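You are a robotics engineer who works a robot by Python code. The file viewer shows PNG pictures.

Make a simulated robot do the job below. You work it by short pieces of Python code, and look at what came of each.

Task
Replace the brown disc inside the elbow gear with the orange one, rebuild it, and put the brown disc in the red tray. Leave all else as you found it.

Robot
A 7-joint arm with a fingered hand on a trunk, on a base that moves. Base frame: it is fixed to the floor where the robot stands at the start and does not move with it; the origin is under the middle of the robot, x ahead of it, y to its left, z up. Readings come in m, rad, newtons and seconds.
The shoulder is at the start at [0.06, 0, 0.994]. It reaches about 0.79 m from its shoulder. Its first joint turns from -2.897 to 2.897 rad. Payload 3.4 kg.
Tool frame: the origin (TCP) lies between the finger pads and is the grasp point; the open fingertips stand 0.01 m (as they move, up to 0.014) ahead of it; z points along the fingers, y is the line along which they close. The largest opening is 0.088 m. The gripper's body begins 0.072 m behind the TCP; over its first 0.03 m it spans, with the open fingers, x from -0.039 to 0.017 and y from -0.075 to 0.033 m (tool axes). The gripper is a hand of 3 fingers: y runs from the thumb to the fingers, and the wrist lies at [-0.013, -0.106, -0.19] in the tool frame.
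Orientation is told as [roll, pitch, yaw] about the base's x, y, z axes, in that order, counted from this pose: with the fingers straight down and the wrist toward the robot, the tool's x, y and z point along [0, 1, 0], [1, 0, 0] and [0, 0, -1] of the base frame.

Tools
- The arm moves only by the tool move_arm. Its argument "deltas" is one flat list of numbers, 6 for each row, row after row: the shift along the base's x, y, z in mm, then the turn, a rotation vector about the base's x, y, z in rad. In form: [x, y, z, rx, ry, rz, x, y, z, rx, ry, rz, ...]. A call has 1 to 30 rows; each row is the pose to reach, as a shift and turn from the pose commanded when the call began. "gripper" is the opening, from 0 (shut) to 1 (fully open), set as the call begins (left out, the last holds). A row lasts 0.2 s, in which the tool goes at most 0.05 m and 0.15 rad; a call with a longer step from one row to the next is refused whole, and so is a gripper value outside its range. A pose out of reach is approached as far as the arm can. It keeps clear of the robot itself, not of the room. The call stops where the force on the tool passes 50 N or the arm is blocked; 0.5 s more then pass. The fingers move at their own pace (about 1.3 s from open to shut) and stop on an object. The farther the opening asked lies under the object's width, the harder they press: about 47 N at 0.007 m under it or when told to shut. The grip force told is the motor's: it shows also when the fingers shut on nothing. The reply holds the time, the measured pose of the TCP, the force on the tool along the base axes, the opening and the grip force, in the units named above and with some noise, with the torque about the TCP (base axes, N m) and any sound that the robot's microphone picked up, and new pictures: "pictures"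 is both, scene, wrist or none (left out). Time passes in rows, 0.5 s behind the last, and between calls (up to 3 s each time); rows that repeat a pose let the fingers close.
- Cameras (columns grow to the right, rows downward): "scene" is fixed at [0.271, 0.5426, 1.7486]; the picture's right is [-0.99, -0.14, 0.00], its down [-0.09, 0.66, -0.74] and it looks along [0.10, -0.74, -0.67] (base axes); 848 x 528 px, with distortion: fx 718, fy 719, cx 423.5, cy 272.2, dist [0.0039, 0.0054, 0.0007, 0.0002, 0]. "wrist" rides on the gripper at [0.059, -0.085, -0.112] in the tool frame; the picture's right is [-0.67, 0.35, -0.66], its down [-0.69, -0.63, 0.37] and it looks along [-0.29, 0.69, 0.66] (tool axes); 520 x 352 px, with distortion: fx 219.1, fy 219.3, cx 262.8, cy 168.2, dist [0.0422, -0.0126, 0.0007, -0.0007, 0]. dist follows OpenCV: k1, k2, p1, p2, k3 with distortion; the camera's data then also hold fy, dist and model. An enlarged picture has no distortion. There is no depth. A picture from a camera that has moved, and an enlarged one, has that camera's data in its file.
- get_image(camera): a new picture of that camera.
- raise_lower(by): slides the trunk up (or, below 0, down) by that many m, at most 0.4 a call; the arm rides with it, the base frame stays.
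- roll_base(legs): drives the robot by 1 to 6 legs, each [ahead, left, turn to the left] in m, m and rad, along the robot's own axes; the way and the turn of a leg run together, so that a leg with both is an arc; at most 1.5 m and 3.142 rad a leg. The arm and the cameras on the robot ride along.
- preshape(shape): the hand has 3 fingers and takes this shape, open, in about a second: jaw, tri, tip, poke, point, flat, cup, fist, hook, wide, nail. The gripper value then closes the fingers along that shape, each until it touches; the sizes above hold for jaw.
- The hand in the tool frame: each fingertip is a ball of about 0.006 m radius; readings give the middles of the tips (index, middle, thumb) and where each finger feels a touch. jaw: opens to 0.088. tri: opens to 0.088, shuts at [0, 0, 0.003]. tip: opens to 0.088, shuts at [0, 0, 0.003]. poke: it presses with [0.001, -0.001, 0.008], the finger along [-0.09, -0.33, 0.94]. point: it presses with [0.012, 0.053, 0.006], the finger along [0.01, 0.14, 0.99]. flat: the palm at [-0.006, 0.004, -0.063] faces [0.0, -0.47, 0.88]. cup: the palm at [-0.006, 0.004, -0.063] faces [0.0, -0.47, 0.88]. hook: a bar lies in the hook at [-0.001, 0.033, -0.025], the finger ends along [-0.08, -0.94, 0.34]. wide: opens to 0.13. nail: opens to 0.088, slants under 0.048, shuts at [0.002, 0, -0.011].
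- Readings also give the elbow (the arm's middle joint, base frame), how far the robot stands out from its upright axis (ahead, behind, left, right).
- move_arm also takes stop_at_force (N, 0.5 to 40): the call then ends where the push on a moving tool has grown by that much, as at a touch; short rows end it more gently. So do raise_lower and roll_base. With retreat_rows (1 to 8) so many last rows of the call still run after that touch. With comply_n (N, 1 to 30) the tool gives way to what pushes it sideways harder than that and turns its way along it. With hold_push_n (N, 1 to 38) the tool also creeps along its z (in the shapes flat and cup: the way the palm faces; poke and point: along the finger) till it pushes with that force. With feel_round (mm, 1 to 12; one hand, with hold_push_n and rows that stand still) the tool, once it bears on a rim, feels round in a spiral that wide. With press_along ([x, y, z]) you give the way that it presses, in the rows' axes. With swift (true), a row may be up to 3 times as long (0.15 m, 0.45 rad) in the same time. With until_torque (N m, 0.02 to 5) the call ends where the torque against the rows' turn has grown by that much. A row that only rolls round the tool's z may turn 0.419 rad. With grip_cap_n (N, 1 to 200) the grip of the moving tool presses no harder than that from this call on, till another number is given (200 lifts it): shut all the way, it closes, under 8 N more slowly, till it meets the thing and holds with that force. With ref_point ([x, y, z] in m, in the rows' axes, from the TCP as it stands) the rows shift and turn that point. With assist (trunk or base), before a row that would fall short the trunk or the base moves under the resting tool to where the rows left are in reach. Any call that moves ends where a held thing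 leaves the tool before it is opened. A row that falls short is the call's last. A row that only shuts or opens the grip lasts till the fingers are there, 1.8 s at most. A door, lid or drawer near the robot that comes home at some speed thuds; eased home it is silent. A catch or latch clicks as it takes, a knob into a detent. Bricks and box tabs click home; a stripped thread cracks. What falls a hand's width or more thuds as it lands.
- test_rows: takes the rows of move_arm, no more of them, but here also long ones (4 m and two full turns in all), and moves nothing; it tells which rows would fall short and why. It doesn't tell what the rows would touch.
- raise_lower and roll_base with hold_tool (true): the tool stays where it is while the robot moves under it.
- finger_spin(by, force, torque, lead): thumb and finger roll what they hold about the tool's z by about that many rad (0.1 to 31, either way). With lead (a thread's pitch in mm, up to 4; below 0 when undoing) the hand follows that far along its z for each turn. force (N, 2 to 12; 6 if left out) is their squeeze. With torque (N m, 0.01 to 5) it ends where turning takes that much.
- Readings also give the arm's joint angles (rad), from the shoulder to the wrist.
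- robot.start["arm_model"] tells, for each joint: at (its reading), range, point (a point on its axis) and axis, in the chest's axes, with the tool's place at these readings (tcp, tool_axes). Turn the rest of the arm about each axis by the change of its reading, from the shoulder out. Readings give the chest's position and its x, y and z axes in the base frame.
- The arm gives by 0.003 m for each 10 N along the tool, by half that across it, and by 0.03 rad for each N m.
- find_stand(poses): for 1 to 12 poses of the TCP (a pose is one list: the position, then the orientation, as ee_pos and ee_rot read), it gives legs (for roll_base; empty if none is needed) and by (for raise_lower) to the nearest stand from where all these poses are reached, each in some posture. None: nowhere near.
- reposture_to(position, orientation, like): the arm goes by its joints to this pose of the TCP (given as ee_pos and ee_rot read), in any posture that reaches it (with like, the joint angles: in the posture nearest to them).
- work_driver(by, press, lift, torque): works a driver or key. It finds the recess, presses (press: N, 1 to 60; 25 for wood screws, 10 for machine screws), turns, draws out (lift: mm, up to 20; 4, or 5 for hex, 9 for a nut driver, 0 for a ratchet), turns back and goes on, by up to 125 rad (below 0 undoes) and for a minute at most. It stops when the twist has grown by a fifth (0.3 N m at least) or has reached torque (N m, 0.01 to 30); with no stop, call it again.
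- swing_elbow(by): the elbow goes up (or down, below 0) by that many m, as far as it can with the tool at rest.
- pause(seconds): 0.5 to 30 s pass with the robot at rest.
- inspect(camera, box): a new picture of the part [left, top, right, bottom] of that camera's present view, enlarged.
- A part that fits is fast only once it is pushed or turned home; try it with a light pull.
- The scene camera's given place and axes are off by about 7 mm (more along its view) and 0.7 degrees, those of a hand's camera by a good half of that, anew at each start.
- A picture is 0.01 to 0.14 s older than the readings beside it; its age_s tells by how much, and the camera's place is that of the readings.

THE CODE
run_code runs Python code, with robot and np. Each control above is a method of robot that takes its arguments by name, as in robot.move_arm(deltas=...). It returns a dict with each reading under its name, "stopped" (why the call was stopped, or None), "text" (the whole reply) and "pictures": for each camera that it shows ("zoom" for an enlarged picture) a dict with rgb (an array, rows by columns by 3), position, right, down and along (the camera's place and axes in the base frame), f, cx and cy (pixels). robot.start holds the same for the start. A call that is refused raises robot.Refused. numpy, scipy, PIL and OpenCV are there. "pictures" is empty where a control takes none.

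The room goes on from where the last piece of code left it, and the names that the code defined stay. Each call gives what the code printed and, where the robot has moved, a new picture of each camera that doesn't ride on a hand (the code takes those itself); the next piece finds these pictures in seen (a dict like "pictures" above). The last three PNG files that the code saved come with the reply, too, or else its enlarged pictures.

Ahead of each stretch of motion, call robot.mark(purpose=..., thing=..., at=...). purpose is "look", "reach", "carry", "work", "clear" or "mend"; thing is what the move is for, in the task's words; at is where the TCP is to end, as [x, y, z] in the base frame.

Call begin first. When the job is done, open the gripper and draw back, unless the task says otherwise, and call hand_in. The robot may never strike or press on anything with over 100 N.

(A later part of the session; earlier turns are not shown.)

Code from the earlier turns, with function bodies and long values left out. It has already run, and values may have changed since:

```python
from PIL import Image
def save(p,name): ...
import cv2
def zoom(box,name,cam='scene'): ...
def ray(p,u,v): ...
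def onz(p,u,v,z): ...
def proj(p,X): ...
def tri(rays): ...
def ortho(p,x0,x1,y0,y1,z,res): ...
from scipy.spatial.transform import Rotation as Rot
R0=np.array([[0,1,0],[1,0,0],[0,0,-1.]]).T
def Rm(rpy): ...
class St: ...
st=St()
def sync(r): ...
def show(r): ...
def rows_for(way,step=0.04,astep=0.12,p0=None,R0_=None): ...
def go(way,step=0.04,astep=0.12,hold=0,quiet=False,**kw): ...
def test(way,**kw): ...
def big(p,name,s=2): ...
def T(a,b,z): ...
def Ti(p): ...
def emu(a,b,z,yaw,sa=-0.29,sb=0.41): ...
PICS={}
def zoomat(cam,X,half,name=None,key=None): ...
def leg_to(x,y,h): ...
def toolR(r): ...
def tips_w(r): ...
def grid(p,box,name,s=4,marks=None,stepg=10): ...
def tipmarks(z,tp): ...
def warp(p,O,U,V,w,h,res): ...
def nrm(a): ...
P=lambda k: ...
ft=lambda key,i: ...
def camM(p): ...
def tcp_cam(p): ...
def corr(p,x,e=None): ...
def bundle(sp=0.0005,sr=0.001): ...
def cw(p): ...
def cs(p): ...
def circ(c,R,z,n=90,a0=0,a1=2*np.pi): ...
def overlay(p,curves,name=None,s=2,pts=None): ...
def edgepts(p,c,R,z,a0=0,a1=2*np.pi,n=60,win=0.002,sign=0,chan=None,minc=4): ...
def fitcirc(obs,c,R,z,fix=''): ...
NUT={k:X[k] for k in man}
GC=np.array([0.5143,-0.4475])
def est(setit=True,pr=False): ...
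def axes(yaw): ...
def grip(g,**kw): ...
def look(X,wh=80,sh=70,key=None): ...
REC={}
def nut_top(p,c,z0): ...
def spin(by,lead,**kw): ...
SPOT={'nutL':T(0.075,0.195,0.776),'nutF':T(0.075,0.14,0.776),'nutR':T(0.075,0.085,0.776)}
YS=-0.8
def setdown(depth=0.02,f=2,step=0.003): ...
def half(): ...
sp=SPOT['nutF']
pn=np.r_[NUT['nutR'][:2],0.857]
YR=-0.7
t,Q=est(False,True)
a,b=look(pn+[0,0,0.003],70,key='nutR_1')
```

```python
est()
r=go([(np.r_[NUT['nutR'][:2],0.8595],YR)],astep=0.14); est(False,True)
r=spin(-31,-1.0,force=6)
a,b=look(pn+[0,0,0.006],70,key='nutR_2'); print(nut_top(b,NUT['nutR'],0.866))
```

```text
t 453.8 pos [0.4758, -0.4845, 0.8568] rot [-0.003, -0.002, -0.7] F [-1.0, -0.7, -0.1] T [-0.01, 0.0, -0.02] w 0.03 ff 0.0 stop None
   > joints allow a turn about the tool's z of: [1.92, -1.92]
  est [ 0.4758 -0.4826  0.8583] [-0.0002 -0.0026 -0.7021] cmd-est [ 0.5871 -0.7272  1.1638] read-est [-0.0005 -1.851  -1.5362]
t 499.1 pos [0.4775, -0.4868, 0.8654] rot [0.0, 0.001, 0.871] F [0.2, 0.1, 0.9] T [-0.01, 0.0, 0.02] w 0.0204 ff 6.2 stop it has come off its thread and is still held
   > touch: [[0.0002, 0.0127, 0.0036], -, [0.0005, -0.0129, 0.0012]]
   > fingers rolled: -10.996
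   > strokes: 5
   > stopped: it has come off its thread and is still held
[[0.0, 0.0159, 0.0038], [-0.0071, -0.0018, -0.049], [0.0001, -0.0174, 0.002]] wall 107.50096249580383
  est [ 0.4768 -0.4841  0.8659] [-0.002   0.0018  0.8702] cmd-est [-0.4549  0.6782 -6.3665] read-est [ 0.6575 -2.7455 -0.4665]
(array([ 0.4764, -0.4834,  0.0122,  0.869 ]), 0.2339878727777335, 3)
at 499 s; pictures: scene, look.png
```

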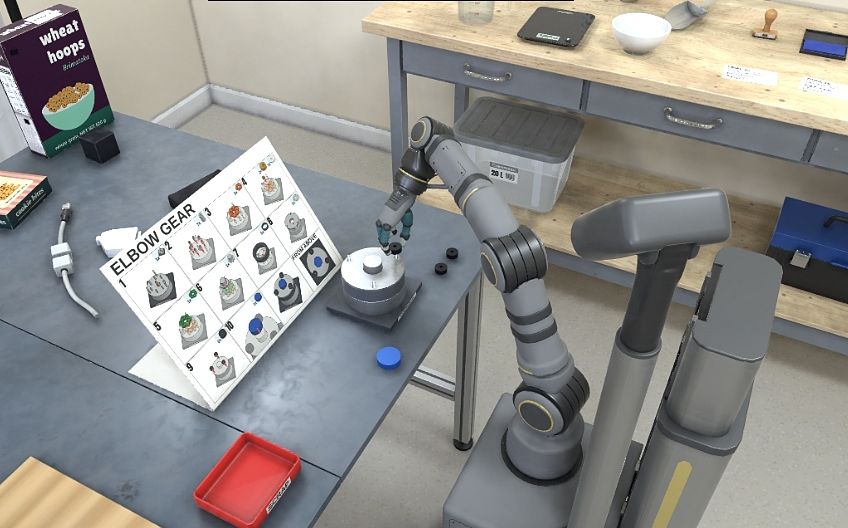

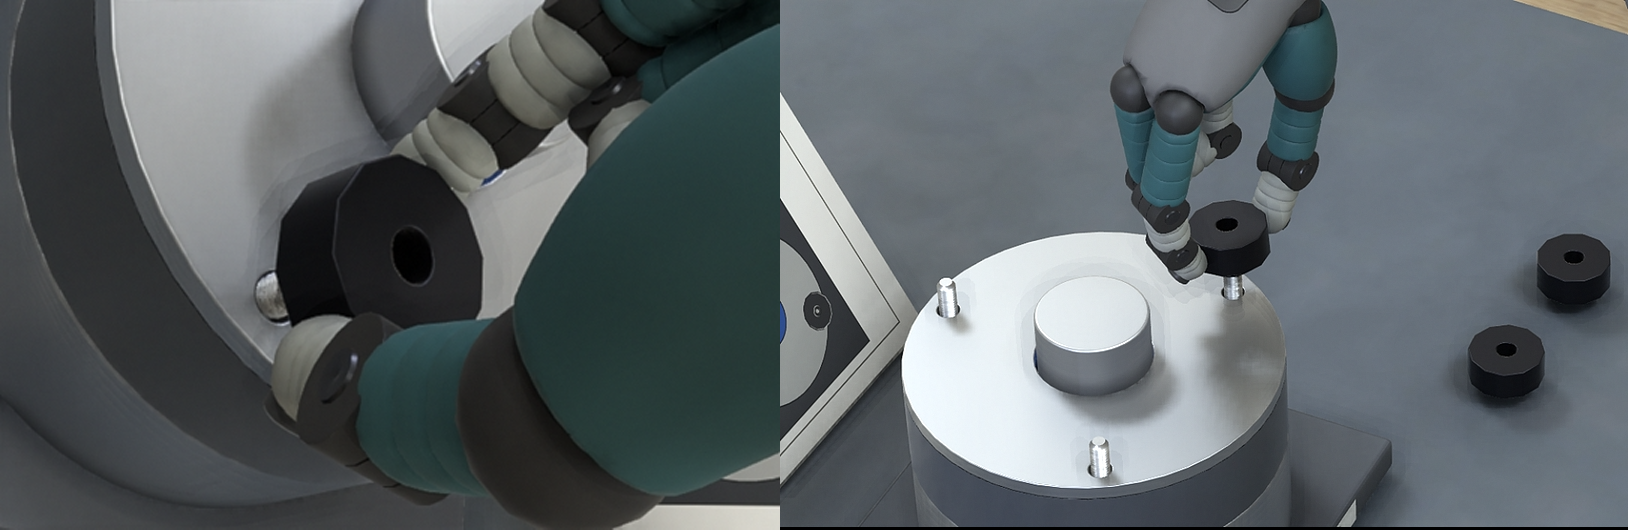

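```python
t,Q=est()
sp=SPOT['nutR']
robot.mark(purpose='carry',thing='right thumb nut',at=list(sp))
r=go([(t+[0,0,0.012],None,0.004),(t+[0,0,0.024],None,0.012),(np.r_[sp[:2]*0.8+t[:2]*0.2,0.87],-0.45),(sp+[0,0,0.055],-0.65),(sp+[0,0,0.008],YS,0.025)],astep=0.14)
est(False,True)
t,Q,r=setdown(0.018); REC['nutR_put']=(t.copy(),Q)
a,b=look(st.p,70,key='nutR_4')
z=cs(zoomat('scene',[*GC,0.83],70,'g1.png')); PICS['s_cover']=z
```

```text
t 503.5 pos [0.3605, -0.6453, 0.786] rot [0.0, 0.0, -0.802] F [-0.2, -0.5, 0.1] T [0.02, -0.02, 0.03] w 0.0195 ff 10.0 stop None
   > touch: [[0.0, 0.0118, 0.0035], -, [0.0002, -0.0126, 0.0024]]
   > joints allow a turn about the tool's z of: [2.618, -1.745]
  est [ 0.3613 -0.6464  0.7848] [-0.0012 -0.0007 -0.8022] cmd-est [-0.1177 -0.0232 -0.833 ] read-est [-0.8302  1.0703  1.167 ]
t 505.2 pos [0.3604, -0.6481, 0.7739] rot [0.0, 0.0, -0.802] F [-0.4, -0.1, 2.0] T [0.0, 0.0, -0.04] w 0.0191 ff 10.4 stop stopped in row 6: the force on the tool changed by as much as was asked; the commanded pose now lies on the row's line, as far along as the tool got
   > touch: [[0.0, 0.012, 0.0035], -, [-0.0005, -0.0136, 0.0027]]
   > joints allow a turn about the tool's z of: [2.618, -1.745]
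   > stopped in row 6: the force on the tool changed by as much as was asked; the commanded pose now lies on the row's line, as far along as the tool got
  est [ 0.3604 -0.6465  0.7748] [-0.0006  0.0007 -0.8036] cmd-est [-0.0286 -1.5667 -0.8782] read-est [-0.0286 -1.5667 -0.8782]
at 505 s; pictures: scene, look.png, g1.png
```

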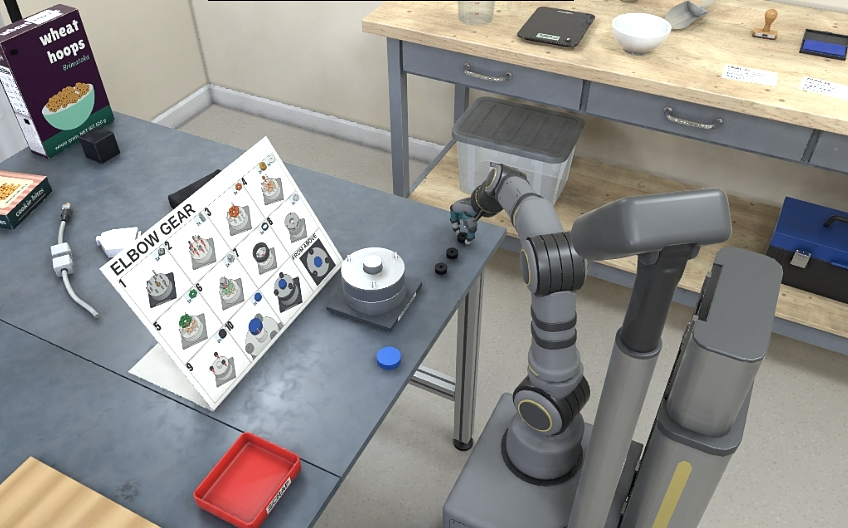

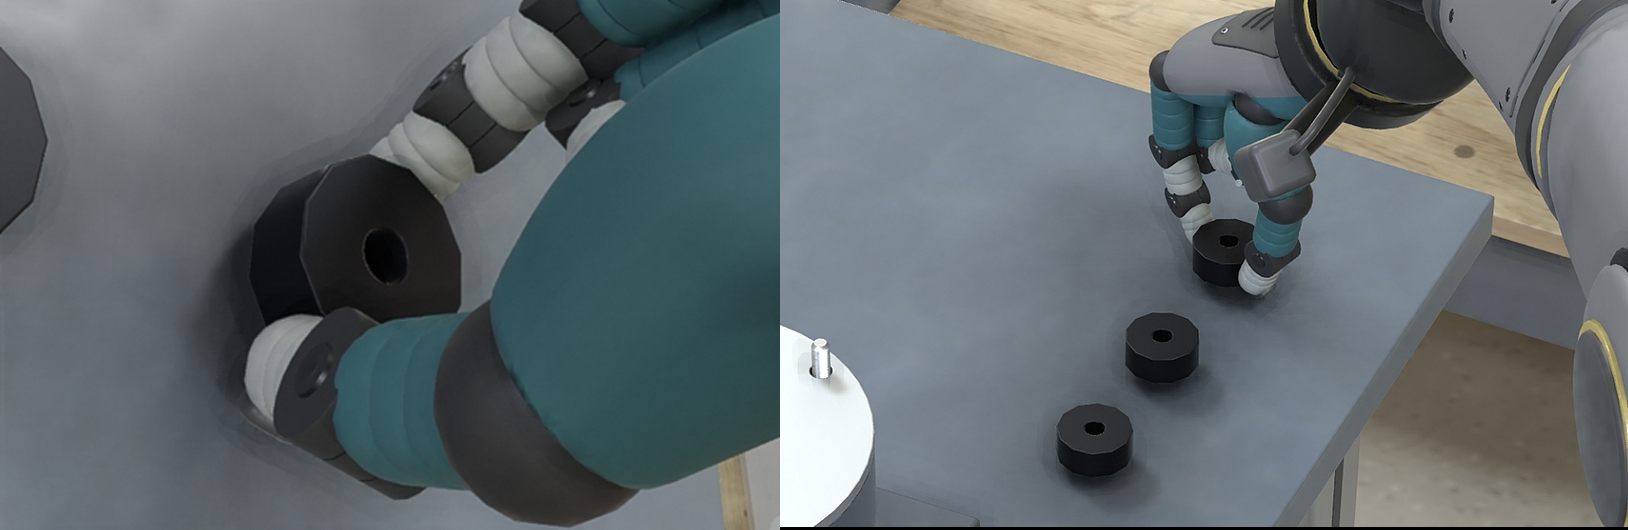

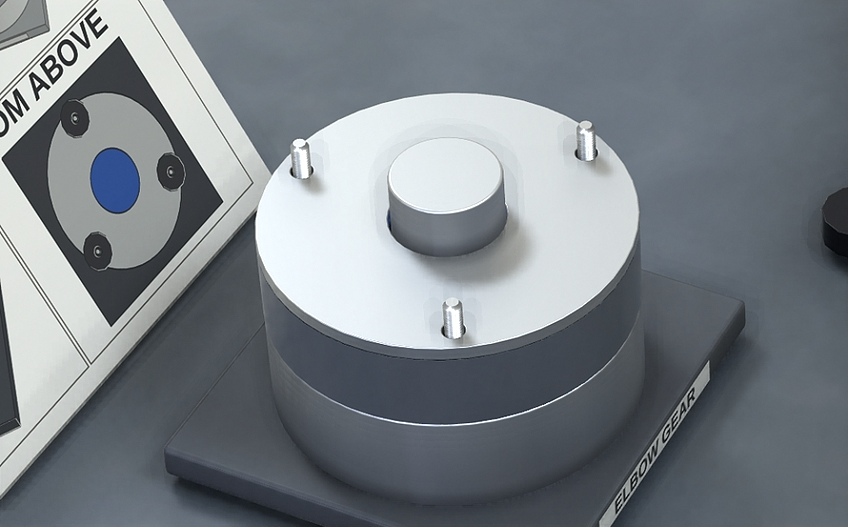

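```python
robot.mark(purpose='clear',thing='right thumb nut',at=list(t+[0,0,0.08]))
grip(0.42)
YW=-0.82
robot.mark(purpose='reach',thing='ring and cover of the elbow gear',at=[*GC,0.82])
r=go([(t+[0,0,0.03],YS,0.03),(t+[0.015,0.02,0.08],YS),(np.r_[(t[:2]+2*GC)/3,0.89],YW),(np.r_[GC,0.885],YW)])
r=robot.preshape(shape='wide'); st.r=r; show(r); print(r['fingertips']); est(False,True)
a,b=look([*GC,0.87],130,80,key='wide0')
```

```text
t 506.9 pos [0.3603, -0.6482, 0.7735] rot [0.0, 0.0, -0.802] F [0.3, -0.6, 0.4] T [0.01, 0.0, -0.04] w 0.036 ff 0.0 stop None
   > mean force: [0.18, 0.17, 0.37]
   > joints allow a turn about the tool's z of: [2.618, -1.745]
   tips [[-0.0004, 0.023, 0.0032], [-0.0077, -0.0026, -0.0398], [0.0001, -0.0246, 0.0032]]
t 509.5 pos [0.515, -0.449, 0.883] rot [-0.005, -0.003, -0.813] F [-0.2, 0.0, -0.2] T [0.0, 0.03, 0.0] w 0.0362 ff 0.0 stop None
   > joints allow a turn about the tool's z of: [1.571, -2.094]
t 510.4 pos [0.5154, -0.4486, 0.8829] rot [-0.003, -0.003, -0.813] F [0.0, -0.9, -0.2] T [0.02, 0.03, -0.01] w 0.1289 ff 0.0 stop None
[[0.0034, 0.0698, -0.0121], [-0.0106, 0.0685, -0.0098], [-0.0001, -0.0701, -0.0124]]
  est [ 0.5149 -0.4482  0.883 ] [-0.0046 -0.0041 -0.8126] cmd-est [-0.5532  0.6693  1.9796] read-est [ 0.5468 -0.4307 -0.1204]
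at 510 s; pictures: scene, look.png
```

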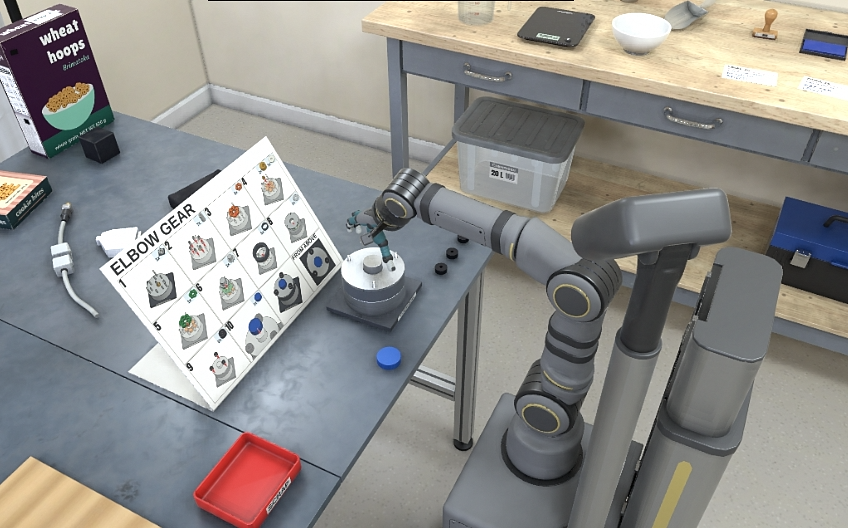

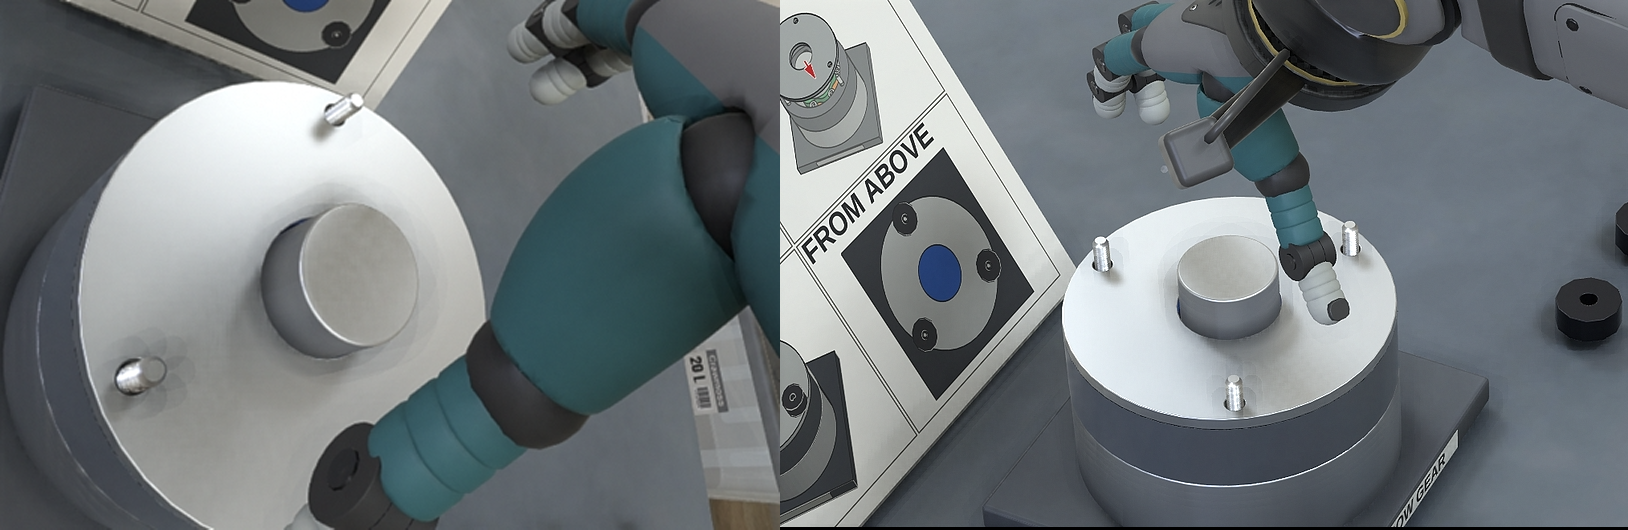

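```python
t,Q=est(False); Rt=Q.as_matrix()@R0
def totool(X,t=None,Q=None):
    if t is None: t,Q=est(False)
    return (Q.as_matrix()@R0).T@(np.array(X)-t)
for n,(ua,va),(ub,vb) in [('thumb ip',(372/1.5,482/1.5),(528,256)),('thumb mp',(528/1.5,385/1.5),(502,178)),('index tip',(532/1.5,44/1.5),(327,103)),('middle tip',(552/1.5,84/1.5),(375,108))]:
    Xp,e_=tri([ray(a,ua,va),ray(b,ub,vb)]); print(n,totool(Xp,t,Q),e_)
zs=cs(zoomat('scene',t+[0,0,0.03],70)); grid(zs,(250,80,650,440),'g1.png',3,stepg=20)
```

```text
thumb ip [-0.0021 -0.0528 -0.0185] [0.00023932865502605623, 0.0002393286550259698]
thumb mp [-0.0021 -0.0395 -0.0453] [0.0006967616342282844, 0.000696761634228268]
index tip [ 0.0092  0.0569 -0.0209] [0.0019838221722486378, 0.0019838221722488216]
middle tip [ 0.0124  0.0178 -0.0443] [0.0005059429238525385, 0.0005059429238524685]
at 510 s; pictures: g1.png
```

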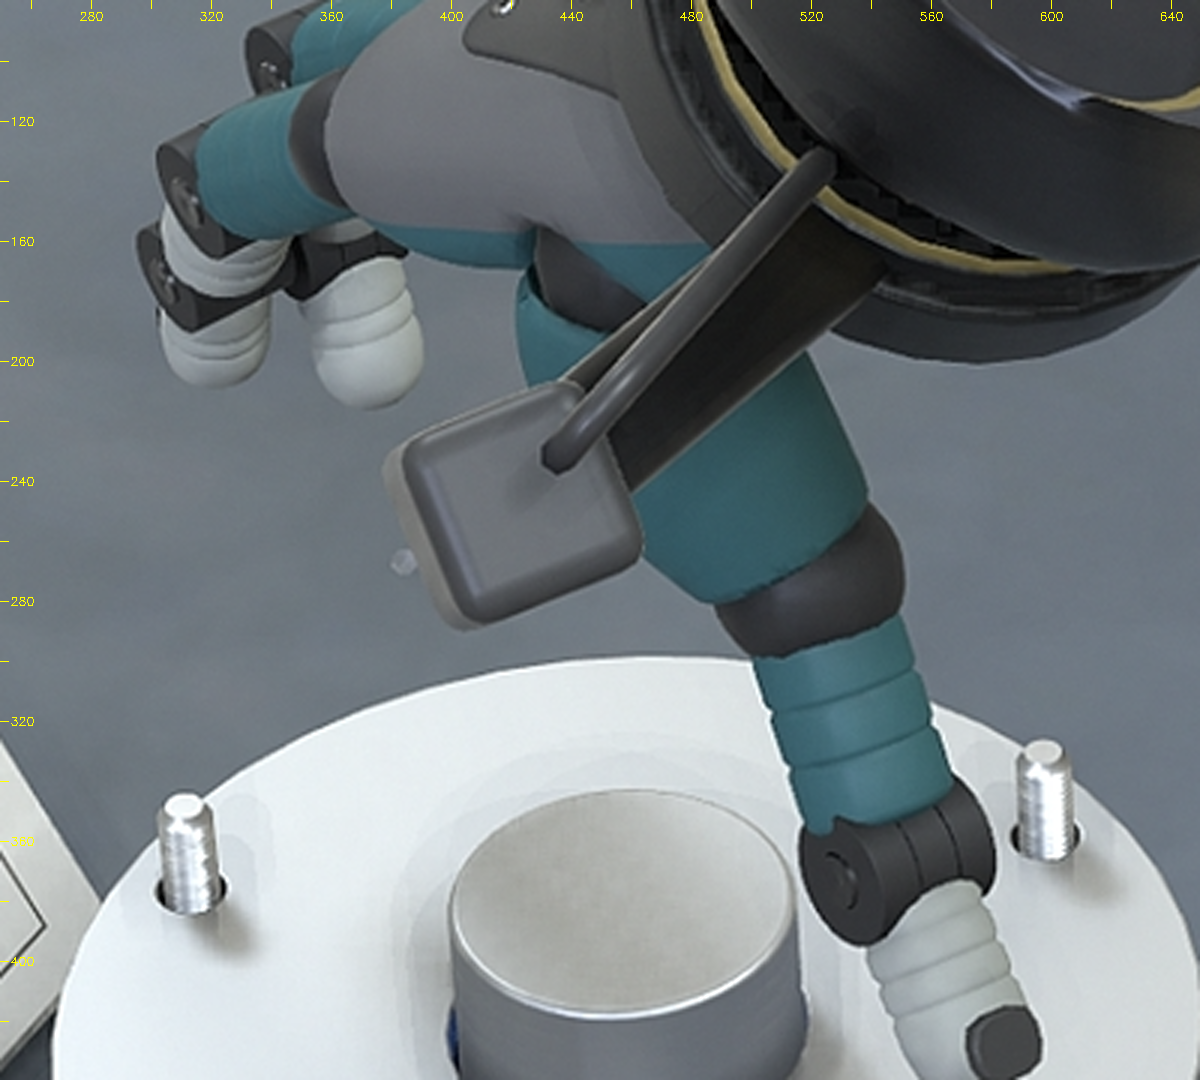

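```python
Wn=cw(robot.get_image(camera='wrist')['pictures']['wrist'])
def side(p,x,name,res=0.00025):
    t,Q=est(False); Rt=Q.as_matrix()@R0
    O=t+Rt@np.array([x,-0.1,0.03]); im,_=warp(p,O,Rt[:,1],-Rt[:,2],0.2,0.14,res); im=im.copy()
    for y in np.arange(-0.1,0.1,0.01):
        u=int(round((y+0.1)/res)); cv2.line(im,(u,0),(u,im.shape[0]),(255,255,0) if abs(y)<1e-6 else (120,120,60),1); cv2.putText(im,str(int(round(y*1000))),(u+2,12),0,0.35,(255,255,0),1)
    for z in np.arange(-0.1,0.03,0.01):
        v=int(round((z+0.11)/res)); cv2.line(im,(0,v),(im.shape[1],v),(255,255,0) if abs(z)<1e-6 else (120,120,60),1); cv2.putText(im,str(int(round(z*1000))),(2,v-2),0,0.35,(255,255,0),1)
    for f in st.r['fingertips']: cv2.circle(im,(int((f[1]+0.1)/res),int((f[2]+0.11)/res)),int(0.006/res),(255,0,0),1)
    if name: Image.fromarray(im).save(name)
    return im
Image.fromarray(np.hstack([side(Wn,0.0,None),side(zs,0.0,None)])).save('g1.png')
```

```text
at 510 s; pictures: g1.png
```

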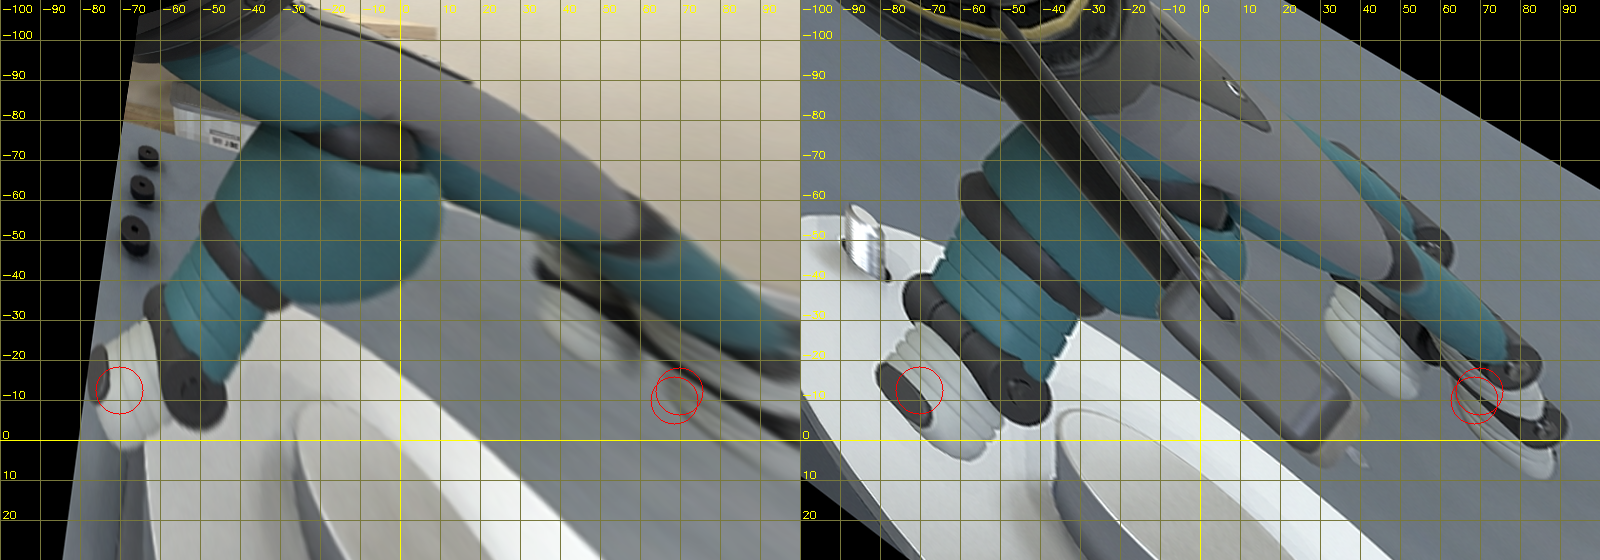

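```python
vs=[PICS['s_cover'],PICS['wide0'][0]]
x=[*GC,0.0175,0.860]
for it in range(3):
    x,res,n=fitcirc([(p,edgepts(p,x[:2],x[2],x[3],win=0.002 if it==0 else 0.001)) for p in vs],GC,x[2],x[3],fix='c'); print('hub top',x,res,n)
sc=PICS['s_cover']
STUD={}
for k,(u,v) in dict(nutL=(453,302.5),nutF=(300.5,143),nutR=(585.5,125)).items():
    o,d=ray(sc,u,v); s_=((NUT[k][:2]-o[:2])@d[:2])/(d[:2]@d[:2]); print(k,o+s_*d)
robot.mark(purpose='reach',thing='hub shaft with the cover',at=[*GC,0.856])
r=robot.preshape(shape='tri'); st.r=r; print(r['fingertips'])
tx,ty=axes(YW); ph=np.r_[GC,0.856]+0.001*tx
half()
r=go([(ph+[0,0,0.012],YW,0.006),(ph,YW,0.004)],gripper=0.58); print(r['fingertips']); est(False,True)
a,b=look([*GC,0.85],110,70,key='hub_pre')
```

```text
hub top [ 0.5143 -0.4475  0.0176  0.8602] 0.3221974200979146 112
hub top [ 0.5143 -0.4475  0.0176  0.8602] 0.17075081478848397 82
hub top [ 0.5143 -0.4475  0.0176  0.8602] 0.1496214479339876 82
nutL [ 0.5022 -0.3971  0.8545]
nutF [ 0.5636 -0.4631  0.8545]
nutR [ 0.4763 -0.4834  0.8544]
[[0.0074, 0.0502, 0.0021], [-0.0087, 0.0514, 0.0033], [0.0011, -0.0515, 0.0011]]
  est [ 0.5147 -0.4482  0.883 ] [-0.0045 -0.0041 -0.8127] cmd-est [-0.4411  0.6691  1.9815] read-est [ 0.6589 -0.5309 -0.1185]
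t 512.8 pos [0.5143, -0.4485, 0.8561] rot [0.001, 0.003, -0.823] F [0.0, 0.4, -0.6] T [-0.01, 0.0, 0.0] w 0.0506 ff 0.1 stop None
   > joints allow a turn about the tool's z of: [1.745, -2.094]
[[0.0065, 0.0307, 0.0021], [-0.0077, 0.0323, 0.0033], [0.0004, -0.0311, 0.0024]]
  est [ 0.5146 -0.4479  0.8558] [ 0.0017  0.0016 -0.8203] cmd-est [0.393  1.1241 0.2357] read-est [-0.3382 -0.5581  0.3357]
at 513 s; pictures: scene, look.png
```

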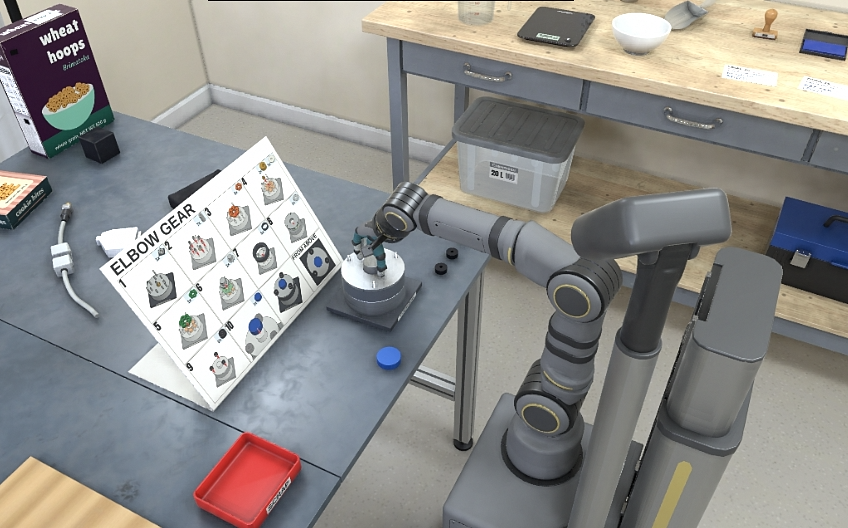

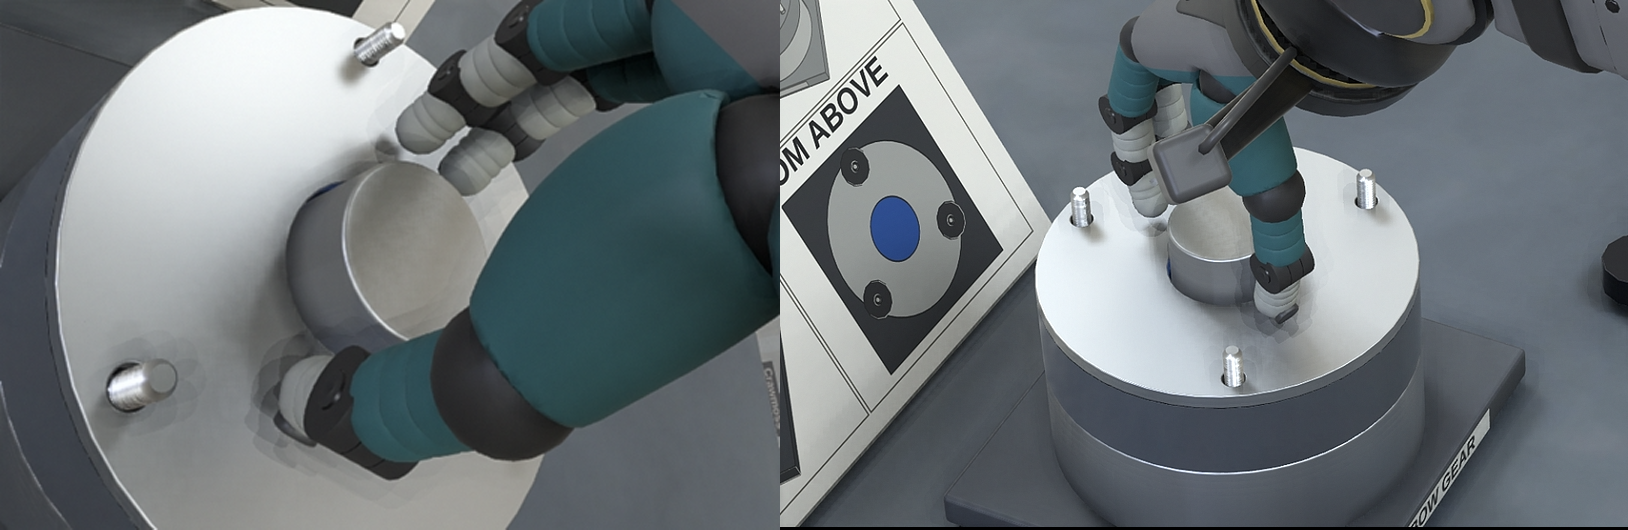

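```python
r=grip(0.0,grip_cap_n=18); t,Q=est(False,True); REC['hub_pick']=(t.copy(),Q,r['fingertips'])
a,b=look([*GC,0.85],130,70,key='hub_grip')
robot.mark(purpose='carry',thing='hub with the cover',at=list(T(0.22,0.125,0.806)))
p0=st.p.copy()
r=go([(p0+[0,0,0.008],None,0.002),(p0+[0,0,0.028],None,0.004)],stop_at_force=12); print(r['fingertips']); est(False,True)
a,b=look([*GC,0.865],130,70,key='hub_up')
```

```text
t 514.6 pos [0.5159, -0.4471, 0.8562] rot [0.002, -0.001, -0.82] F [0.8, 0.0, 1.1] T [-0.07, -0.06, 0.03] w 0.0237 ff 17.8 stop None
   > mean force: [0.56, 0.12, 0.81]
   > touch: [[0.008, 0.0148, 0.003], [-0.0039, 0.0179, 0.0093], [0.0011, -0.0171, 0.0021]]
   > joints allow a turn about the tool's z of: [1.745, -2.094]
   tips [[0.0066, 0.0159, 0.0037], [-0.0069, 0.0191, 0.003], [0.0013, -0.0166, 0.001]]
  est [ 0.5146 -0.4469  0.8566] [ 0.0009 -0.0001 -0.8221] cmd-est [ 0.4148  0.0511 -0.5552] read-est [ 1.2836 -0.2311 -0.3552]
t 517.0 pos [0.5152, -0.4474, 0.8827] rot [0.002, -0.001, -0.82] F [-0.4, 1.0, -3.1] T [0.02, 0.03, 0.0] w 0.0227 ff 18.0 stop None
   > touch: [[0.006, 0.0165, 0.0039], [-0.0039, 0.0184, 0.0088], [0.0009, -0.0153, 0.0019]]
   > joints allow a turn about the tool's z of: [1.571, -2.094]
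[[0.0066, 0.0159, 0.0037], [-0.008, 0.0193, 0.0042], [0.0013, -0.0166, 0.001]]
  est [ 0.5157 -0.4472  0.8829] [ 0.0029  0.0002 -0.8216] cmd-est [-0.6826  0.3691  1.0847] read-est [-0.5137 -0.2131 -0.2153]
at 517 s; pictures: scene, look.png
```

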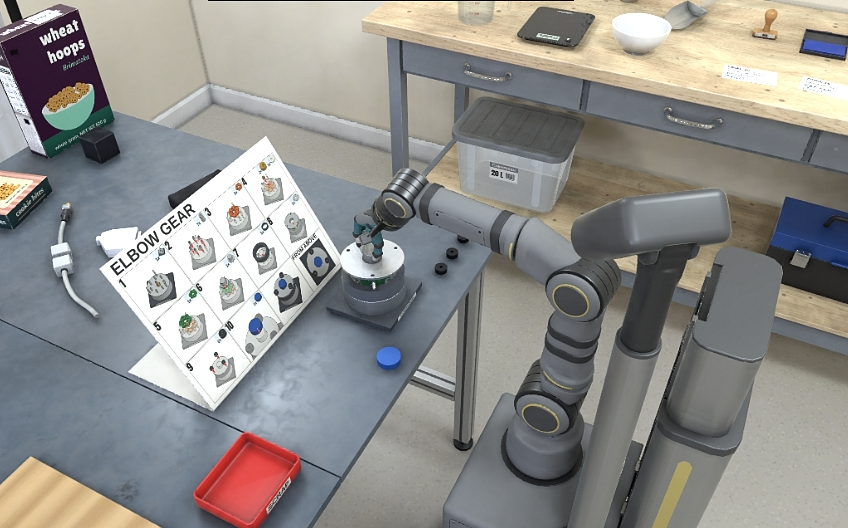

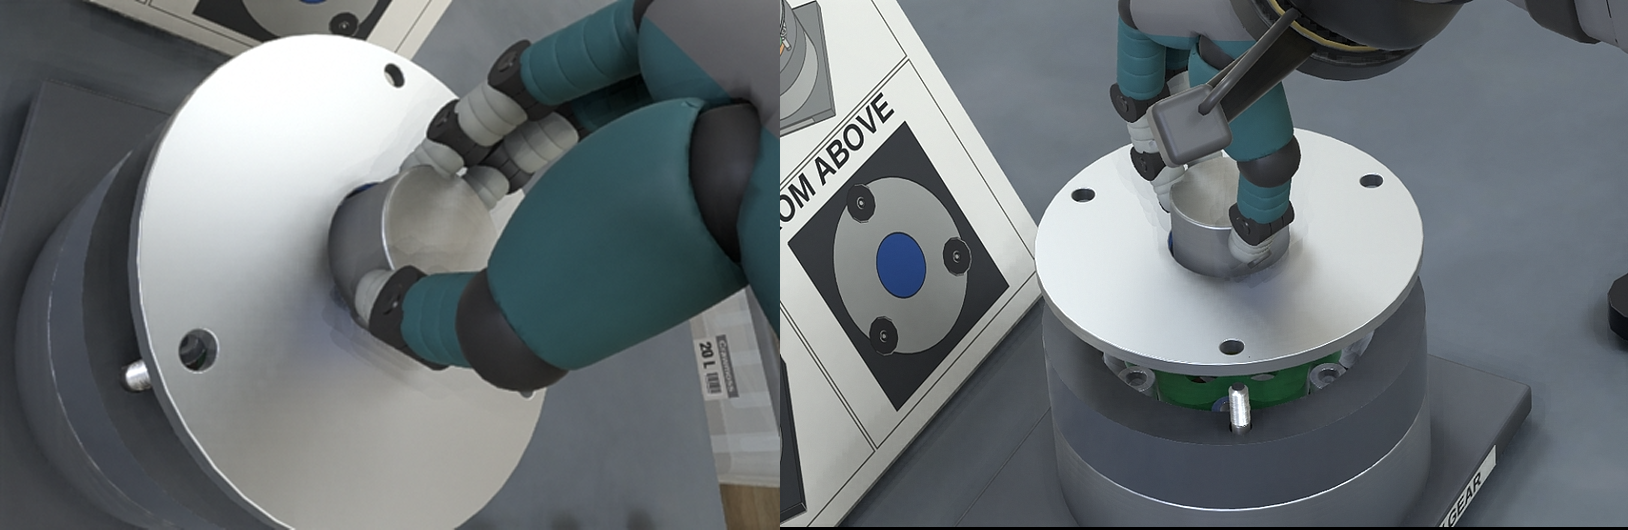

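```python
ph_t=T(0.22,0.125,0.806); p1=st.p.copy()
r=go([(p1+[0,0,0.034],None,0.012),(np.r_[p1[:2]*0.9+ph_t[:2]*0.1,0.921],None,0.012),(np.r_[p1[:2]*0.15+ph_t[:2]*0.85,0.915],None,0.028),(ph_t+[0,0,0.085],None,0.022),(ph_t+[0,0,0.03],None,0.022),(ph_t+[0,0,0.012],None,0.01)]); print(r['fingertips']); est(False,True)
a,b=look(st.p-[0,0,0.015],130,70,key='hub_over')
z=cs(zoomat('scene',[*GC,0.83],70,'g1.png')); PICS['s_open']=z
```

```text
t 521.1 pos [0.5126, -0.656, 0.8164] rot [0.002, -0.001, -0.82] F [-0.1, 0.4, -2.9] T [-0.02, -0.04, -0.02] w 0.0217 ff 18.4 stop None
   > touch: [[0.0064, 0.015, 0.0041], [-0.0054, 0.0174, 0.0087], [0.0007, -0.0164, 0.0019]]
   > joints allow a turn about the tool's z of: [1.396, -1.047]
[[0.0066, 0.0159, 0.0037], [-0.0083, 0.0189, 0.0033], [0.0013, -0.0166, 0.001]]
  est [ 0.512  -0.6544  0.8162] [ 0.0029  0.     -0.8187] cmd-est [-0.6205 -0.4214  1.7696] read-est [ 0.5848 -1.6409  0.1696]
at 521 s; pictures: scene, look.png, g1.png
```

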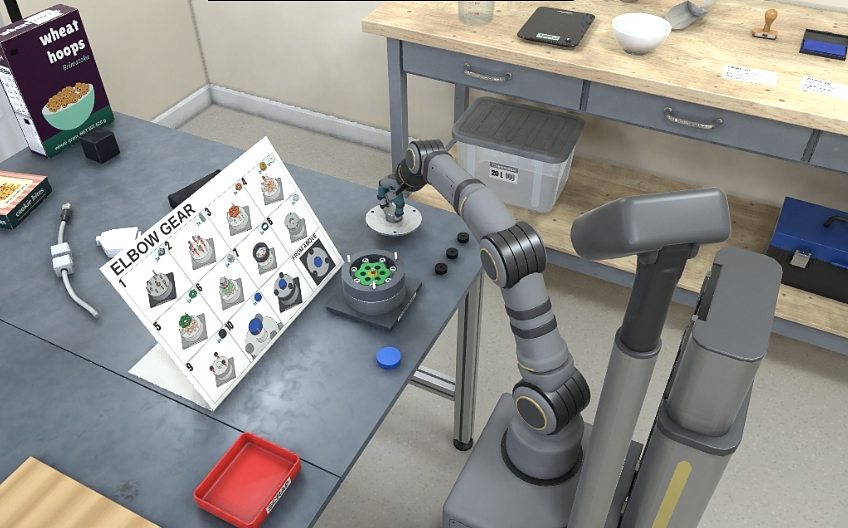

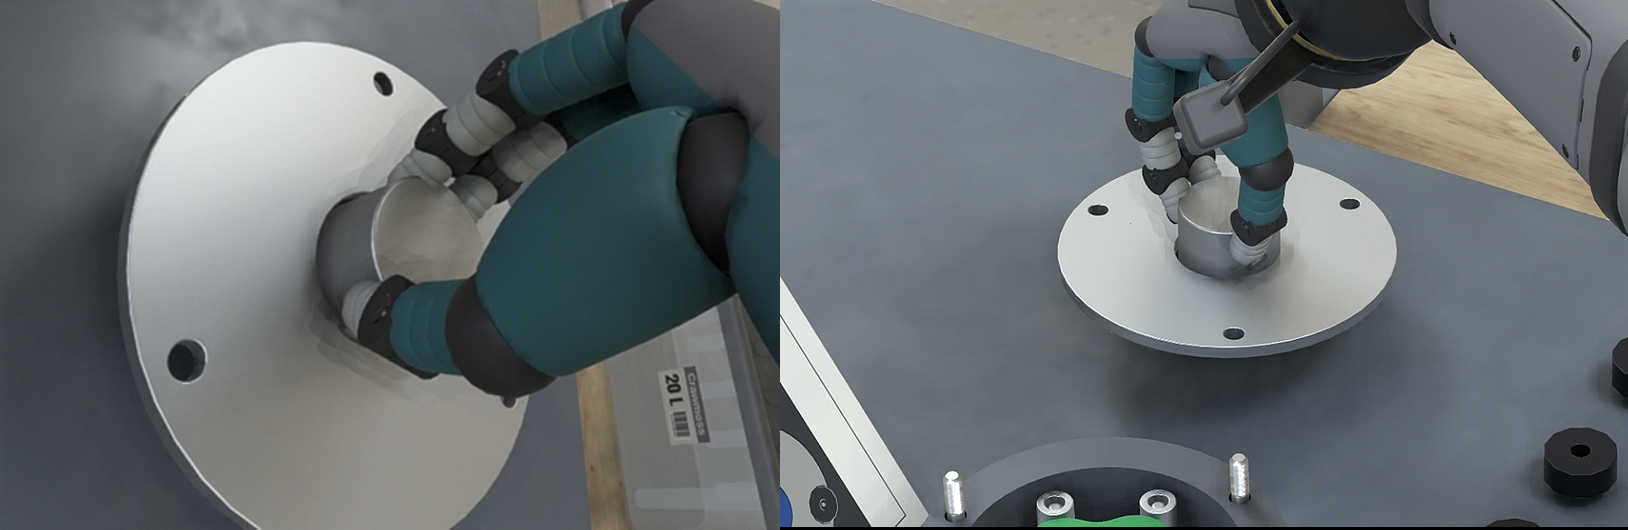

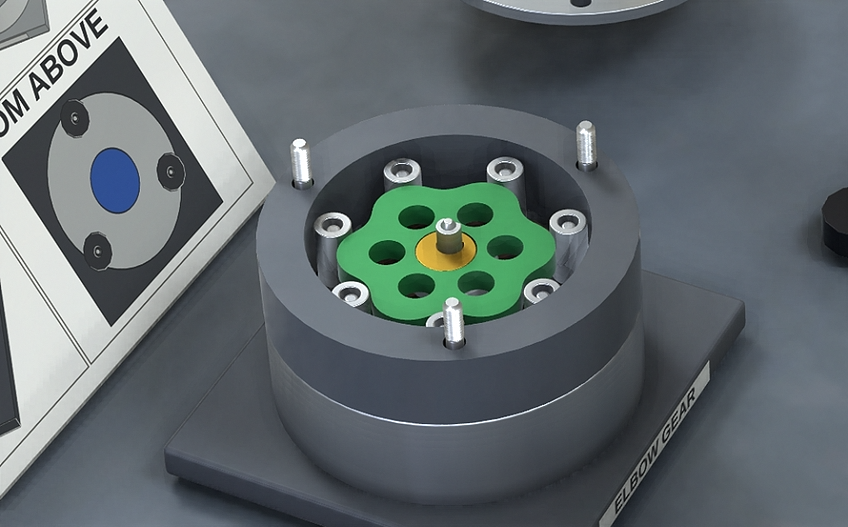

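```python
t,Q,r=setdown(0.02,f=3,step=0.002); REC['hub_put']=(t.copy(),Q,r['fingertips'])
a,b=look(st.p-[0,0,0.015],130,70,key='hub_down')
```

```text
t 523.2 pos [0.5117, -0.6564, 0.8042] rot [0.002, -0.001, -0.82] F [0.8, 0.2, -2.5] T [0.0, 0.0, 0.04] w 0.0223 ff 18.8 stop stopped in row 8: the force on the tool changed by as much as was asked; the commanded pose now lies on the row's line, as far along as the tool got
   > touch: [[0.0061, 0.0152, 0.0035], [-0.005, 0.0181, 0.0074], [-0.0004, -0.0176, 0.0017]]
   > joints allow a turn about the tool's z of: [1.571, -1.222]
   > stopped in row 8: the force on the tool changed by as much as was asked; the commanded pose now lies on the row's line, as far along as the tool got
  est [ 0.5139 -0.6544  0.8058] [ 0.0037 -0.0008 -0.8211] cmd-est [-2.2096 -2.0012 -1.5523] read-est [-2.2096 -2.0012 -1.5523]
at 523 s; pictures: scene, look.png
```

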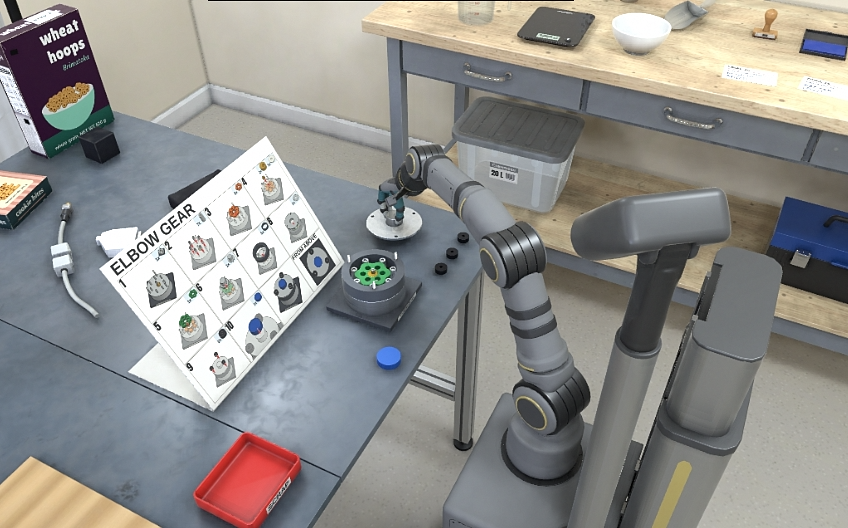

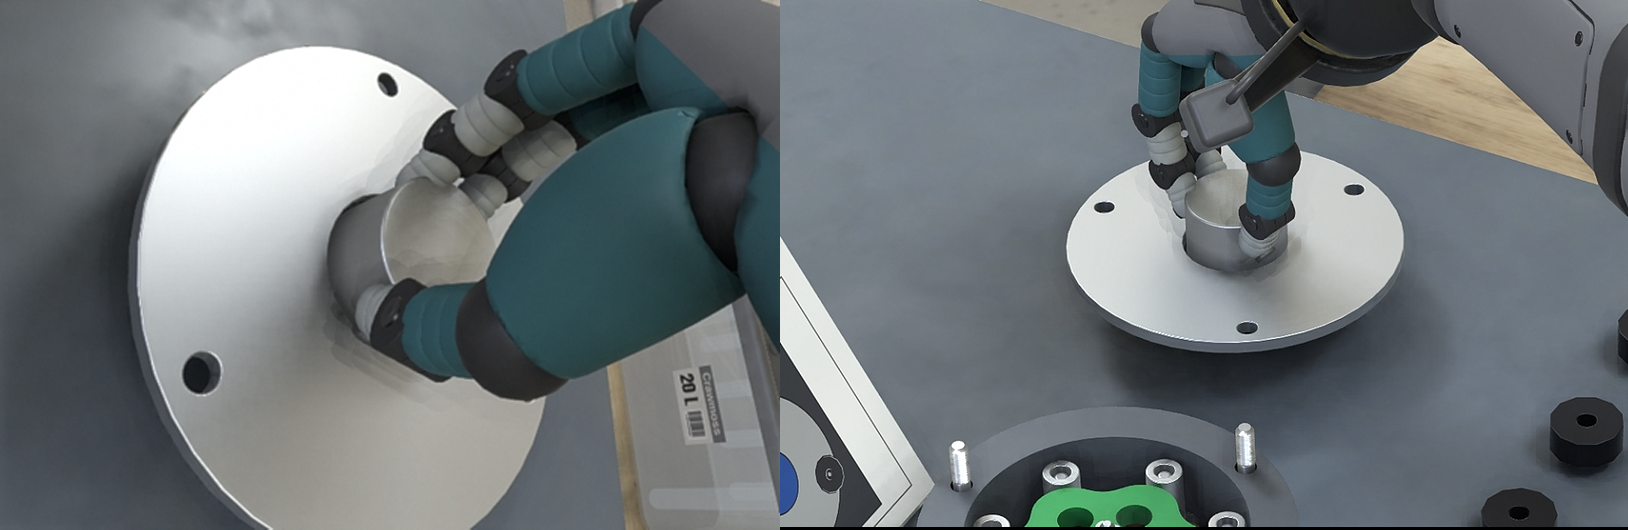

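```python
robot.mark(purpose='clear',thing='hub with the cover',at=list(t+[0,0,0.07]))
grip(0.58)
a,b=look(st.p-[0,0,0.015],130,70,key='hub_free')
robot.mark(purpose='reach',thing='green disc',at=[*GC,0.835])
r=go([(t+[0,0,0.03],YW,0.015),(t+[0,0.01,0.07],YW),(np.r_[(t[:2]+3*GC)/4,0.895],-0.6),(np.r_[GC,0.895],-0.45)])
r=robot.preshape(shape='nail'); st.r=r; show(r); print(r['fingertips']); est(False,True)
a,b=look([*GC,0.83],70,70,key='open1')
big(a,'g1.png',2.5)
z=cs(zoomat('scene',REC['hub_put'][0]-[0,0,0.02],70,'g2.png')); PICS['s_hub']=z
```

```text
t 524.6 pos [0.511, -0.6554, 0.8054] rot [0.002, -0.001, -0.82] F [-0.3, -0.3, 0.0] T [0.0, 0.02, 0.01] w 0.0489 ff 0.1 stop None
   > mean force: [0.05, 0.07, -0.79]
   > joints allow a turn about the tool's z of: [1.571, -1.222]
   tips [[0.0067, 0.0312, 0.003], [-0.008, 0.0305, 0.0035], [-0.0004, -0.0318, 0.0027]]
!! off [-0.0043 -0.0007 -0.001 ]
t 527.2 pos [0.51, -0.4482, 0.894] rot [-0.004, 0.001, -0.448] F [0.6, -0.8, 0.1] T [0.01, 0.0, 0.03] w 0.0491 ff 0.1 stop None
   > joints allow a turn about the tool's z of: [1.92, -1.571]
t 528.1 pos [0.5097, -0.4479, 0.8942] rot [-0.004, -0.002, -0.447] F [-0.9, -0.6, 0.5] T [0.01, -0.01, 0.03] w 0.081 ff 0.2 stop None
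[[-0.0001, 0.047, 0.0028], [-0.0083, -0.0027, -0.0368], [0.0002, -0.0501, 0.0007]]
  est [ 0.5094 -0.4479  0.894 ] [-0.0051 -0.0016 -0.4463] cmd-est [4.8829 0.4084 0.9584] read-est [0.2829 0.0084 0.1584]
at 531 s; pictures: scene, look.png, g1.png, g2.png
```

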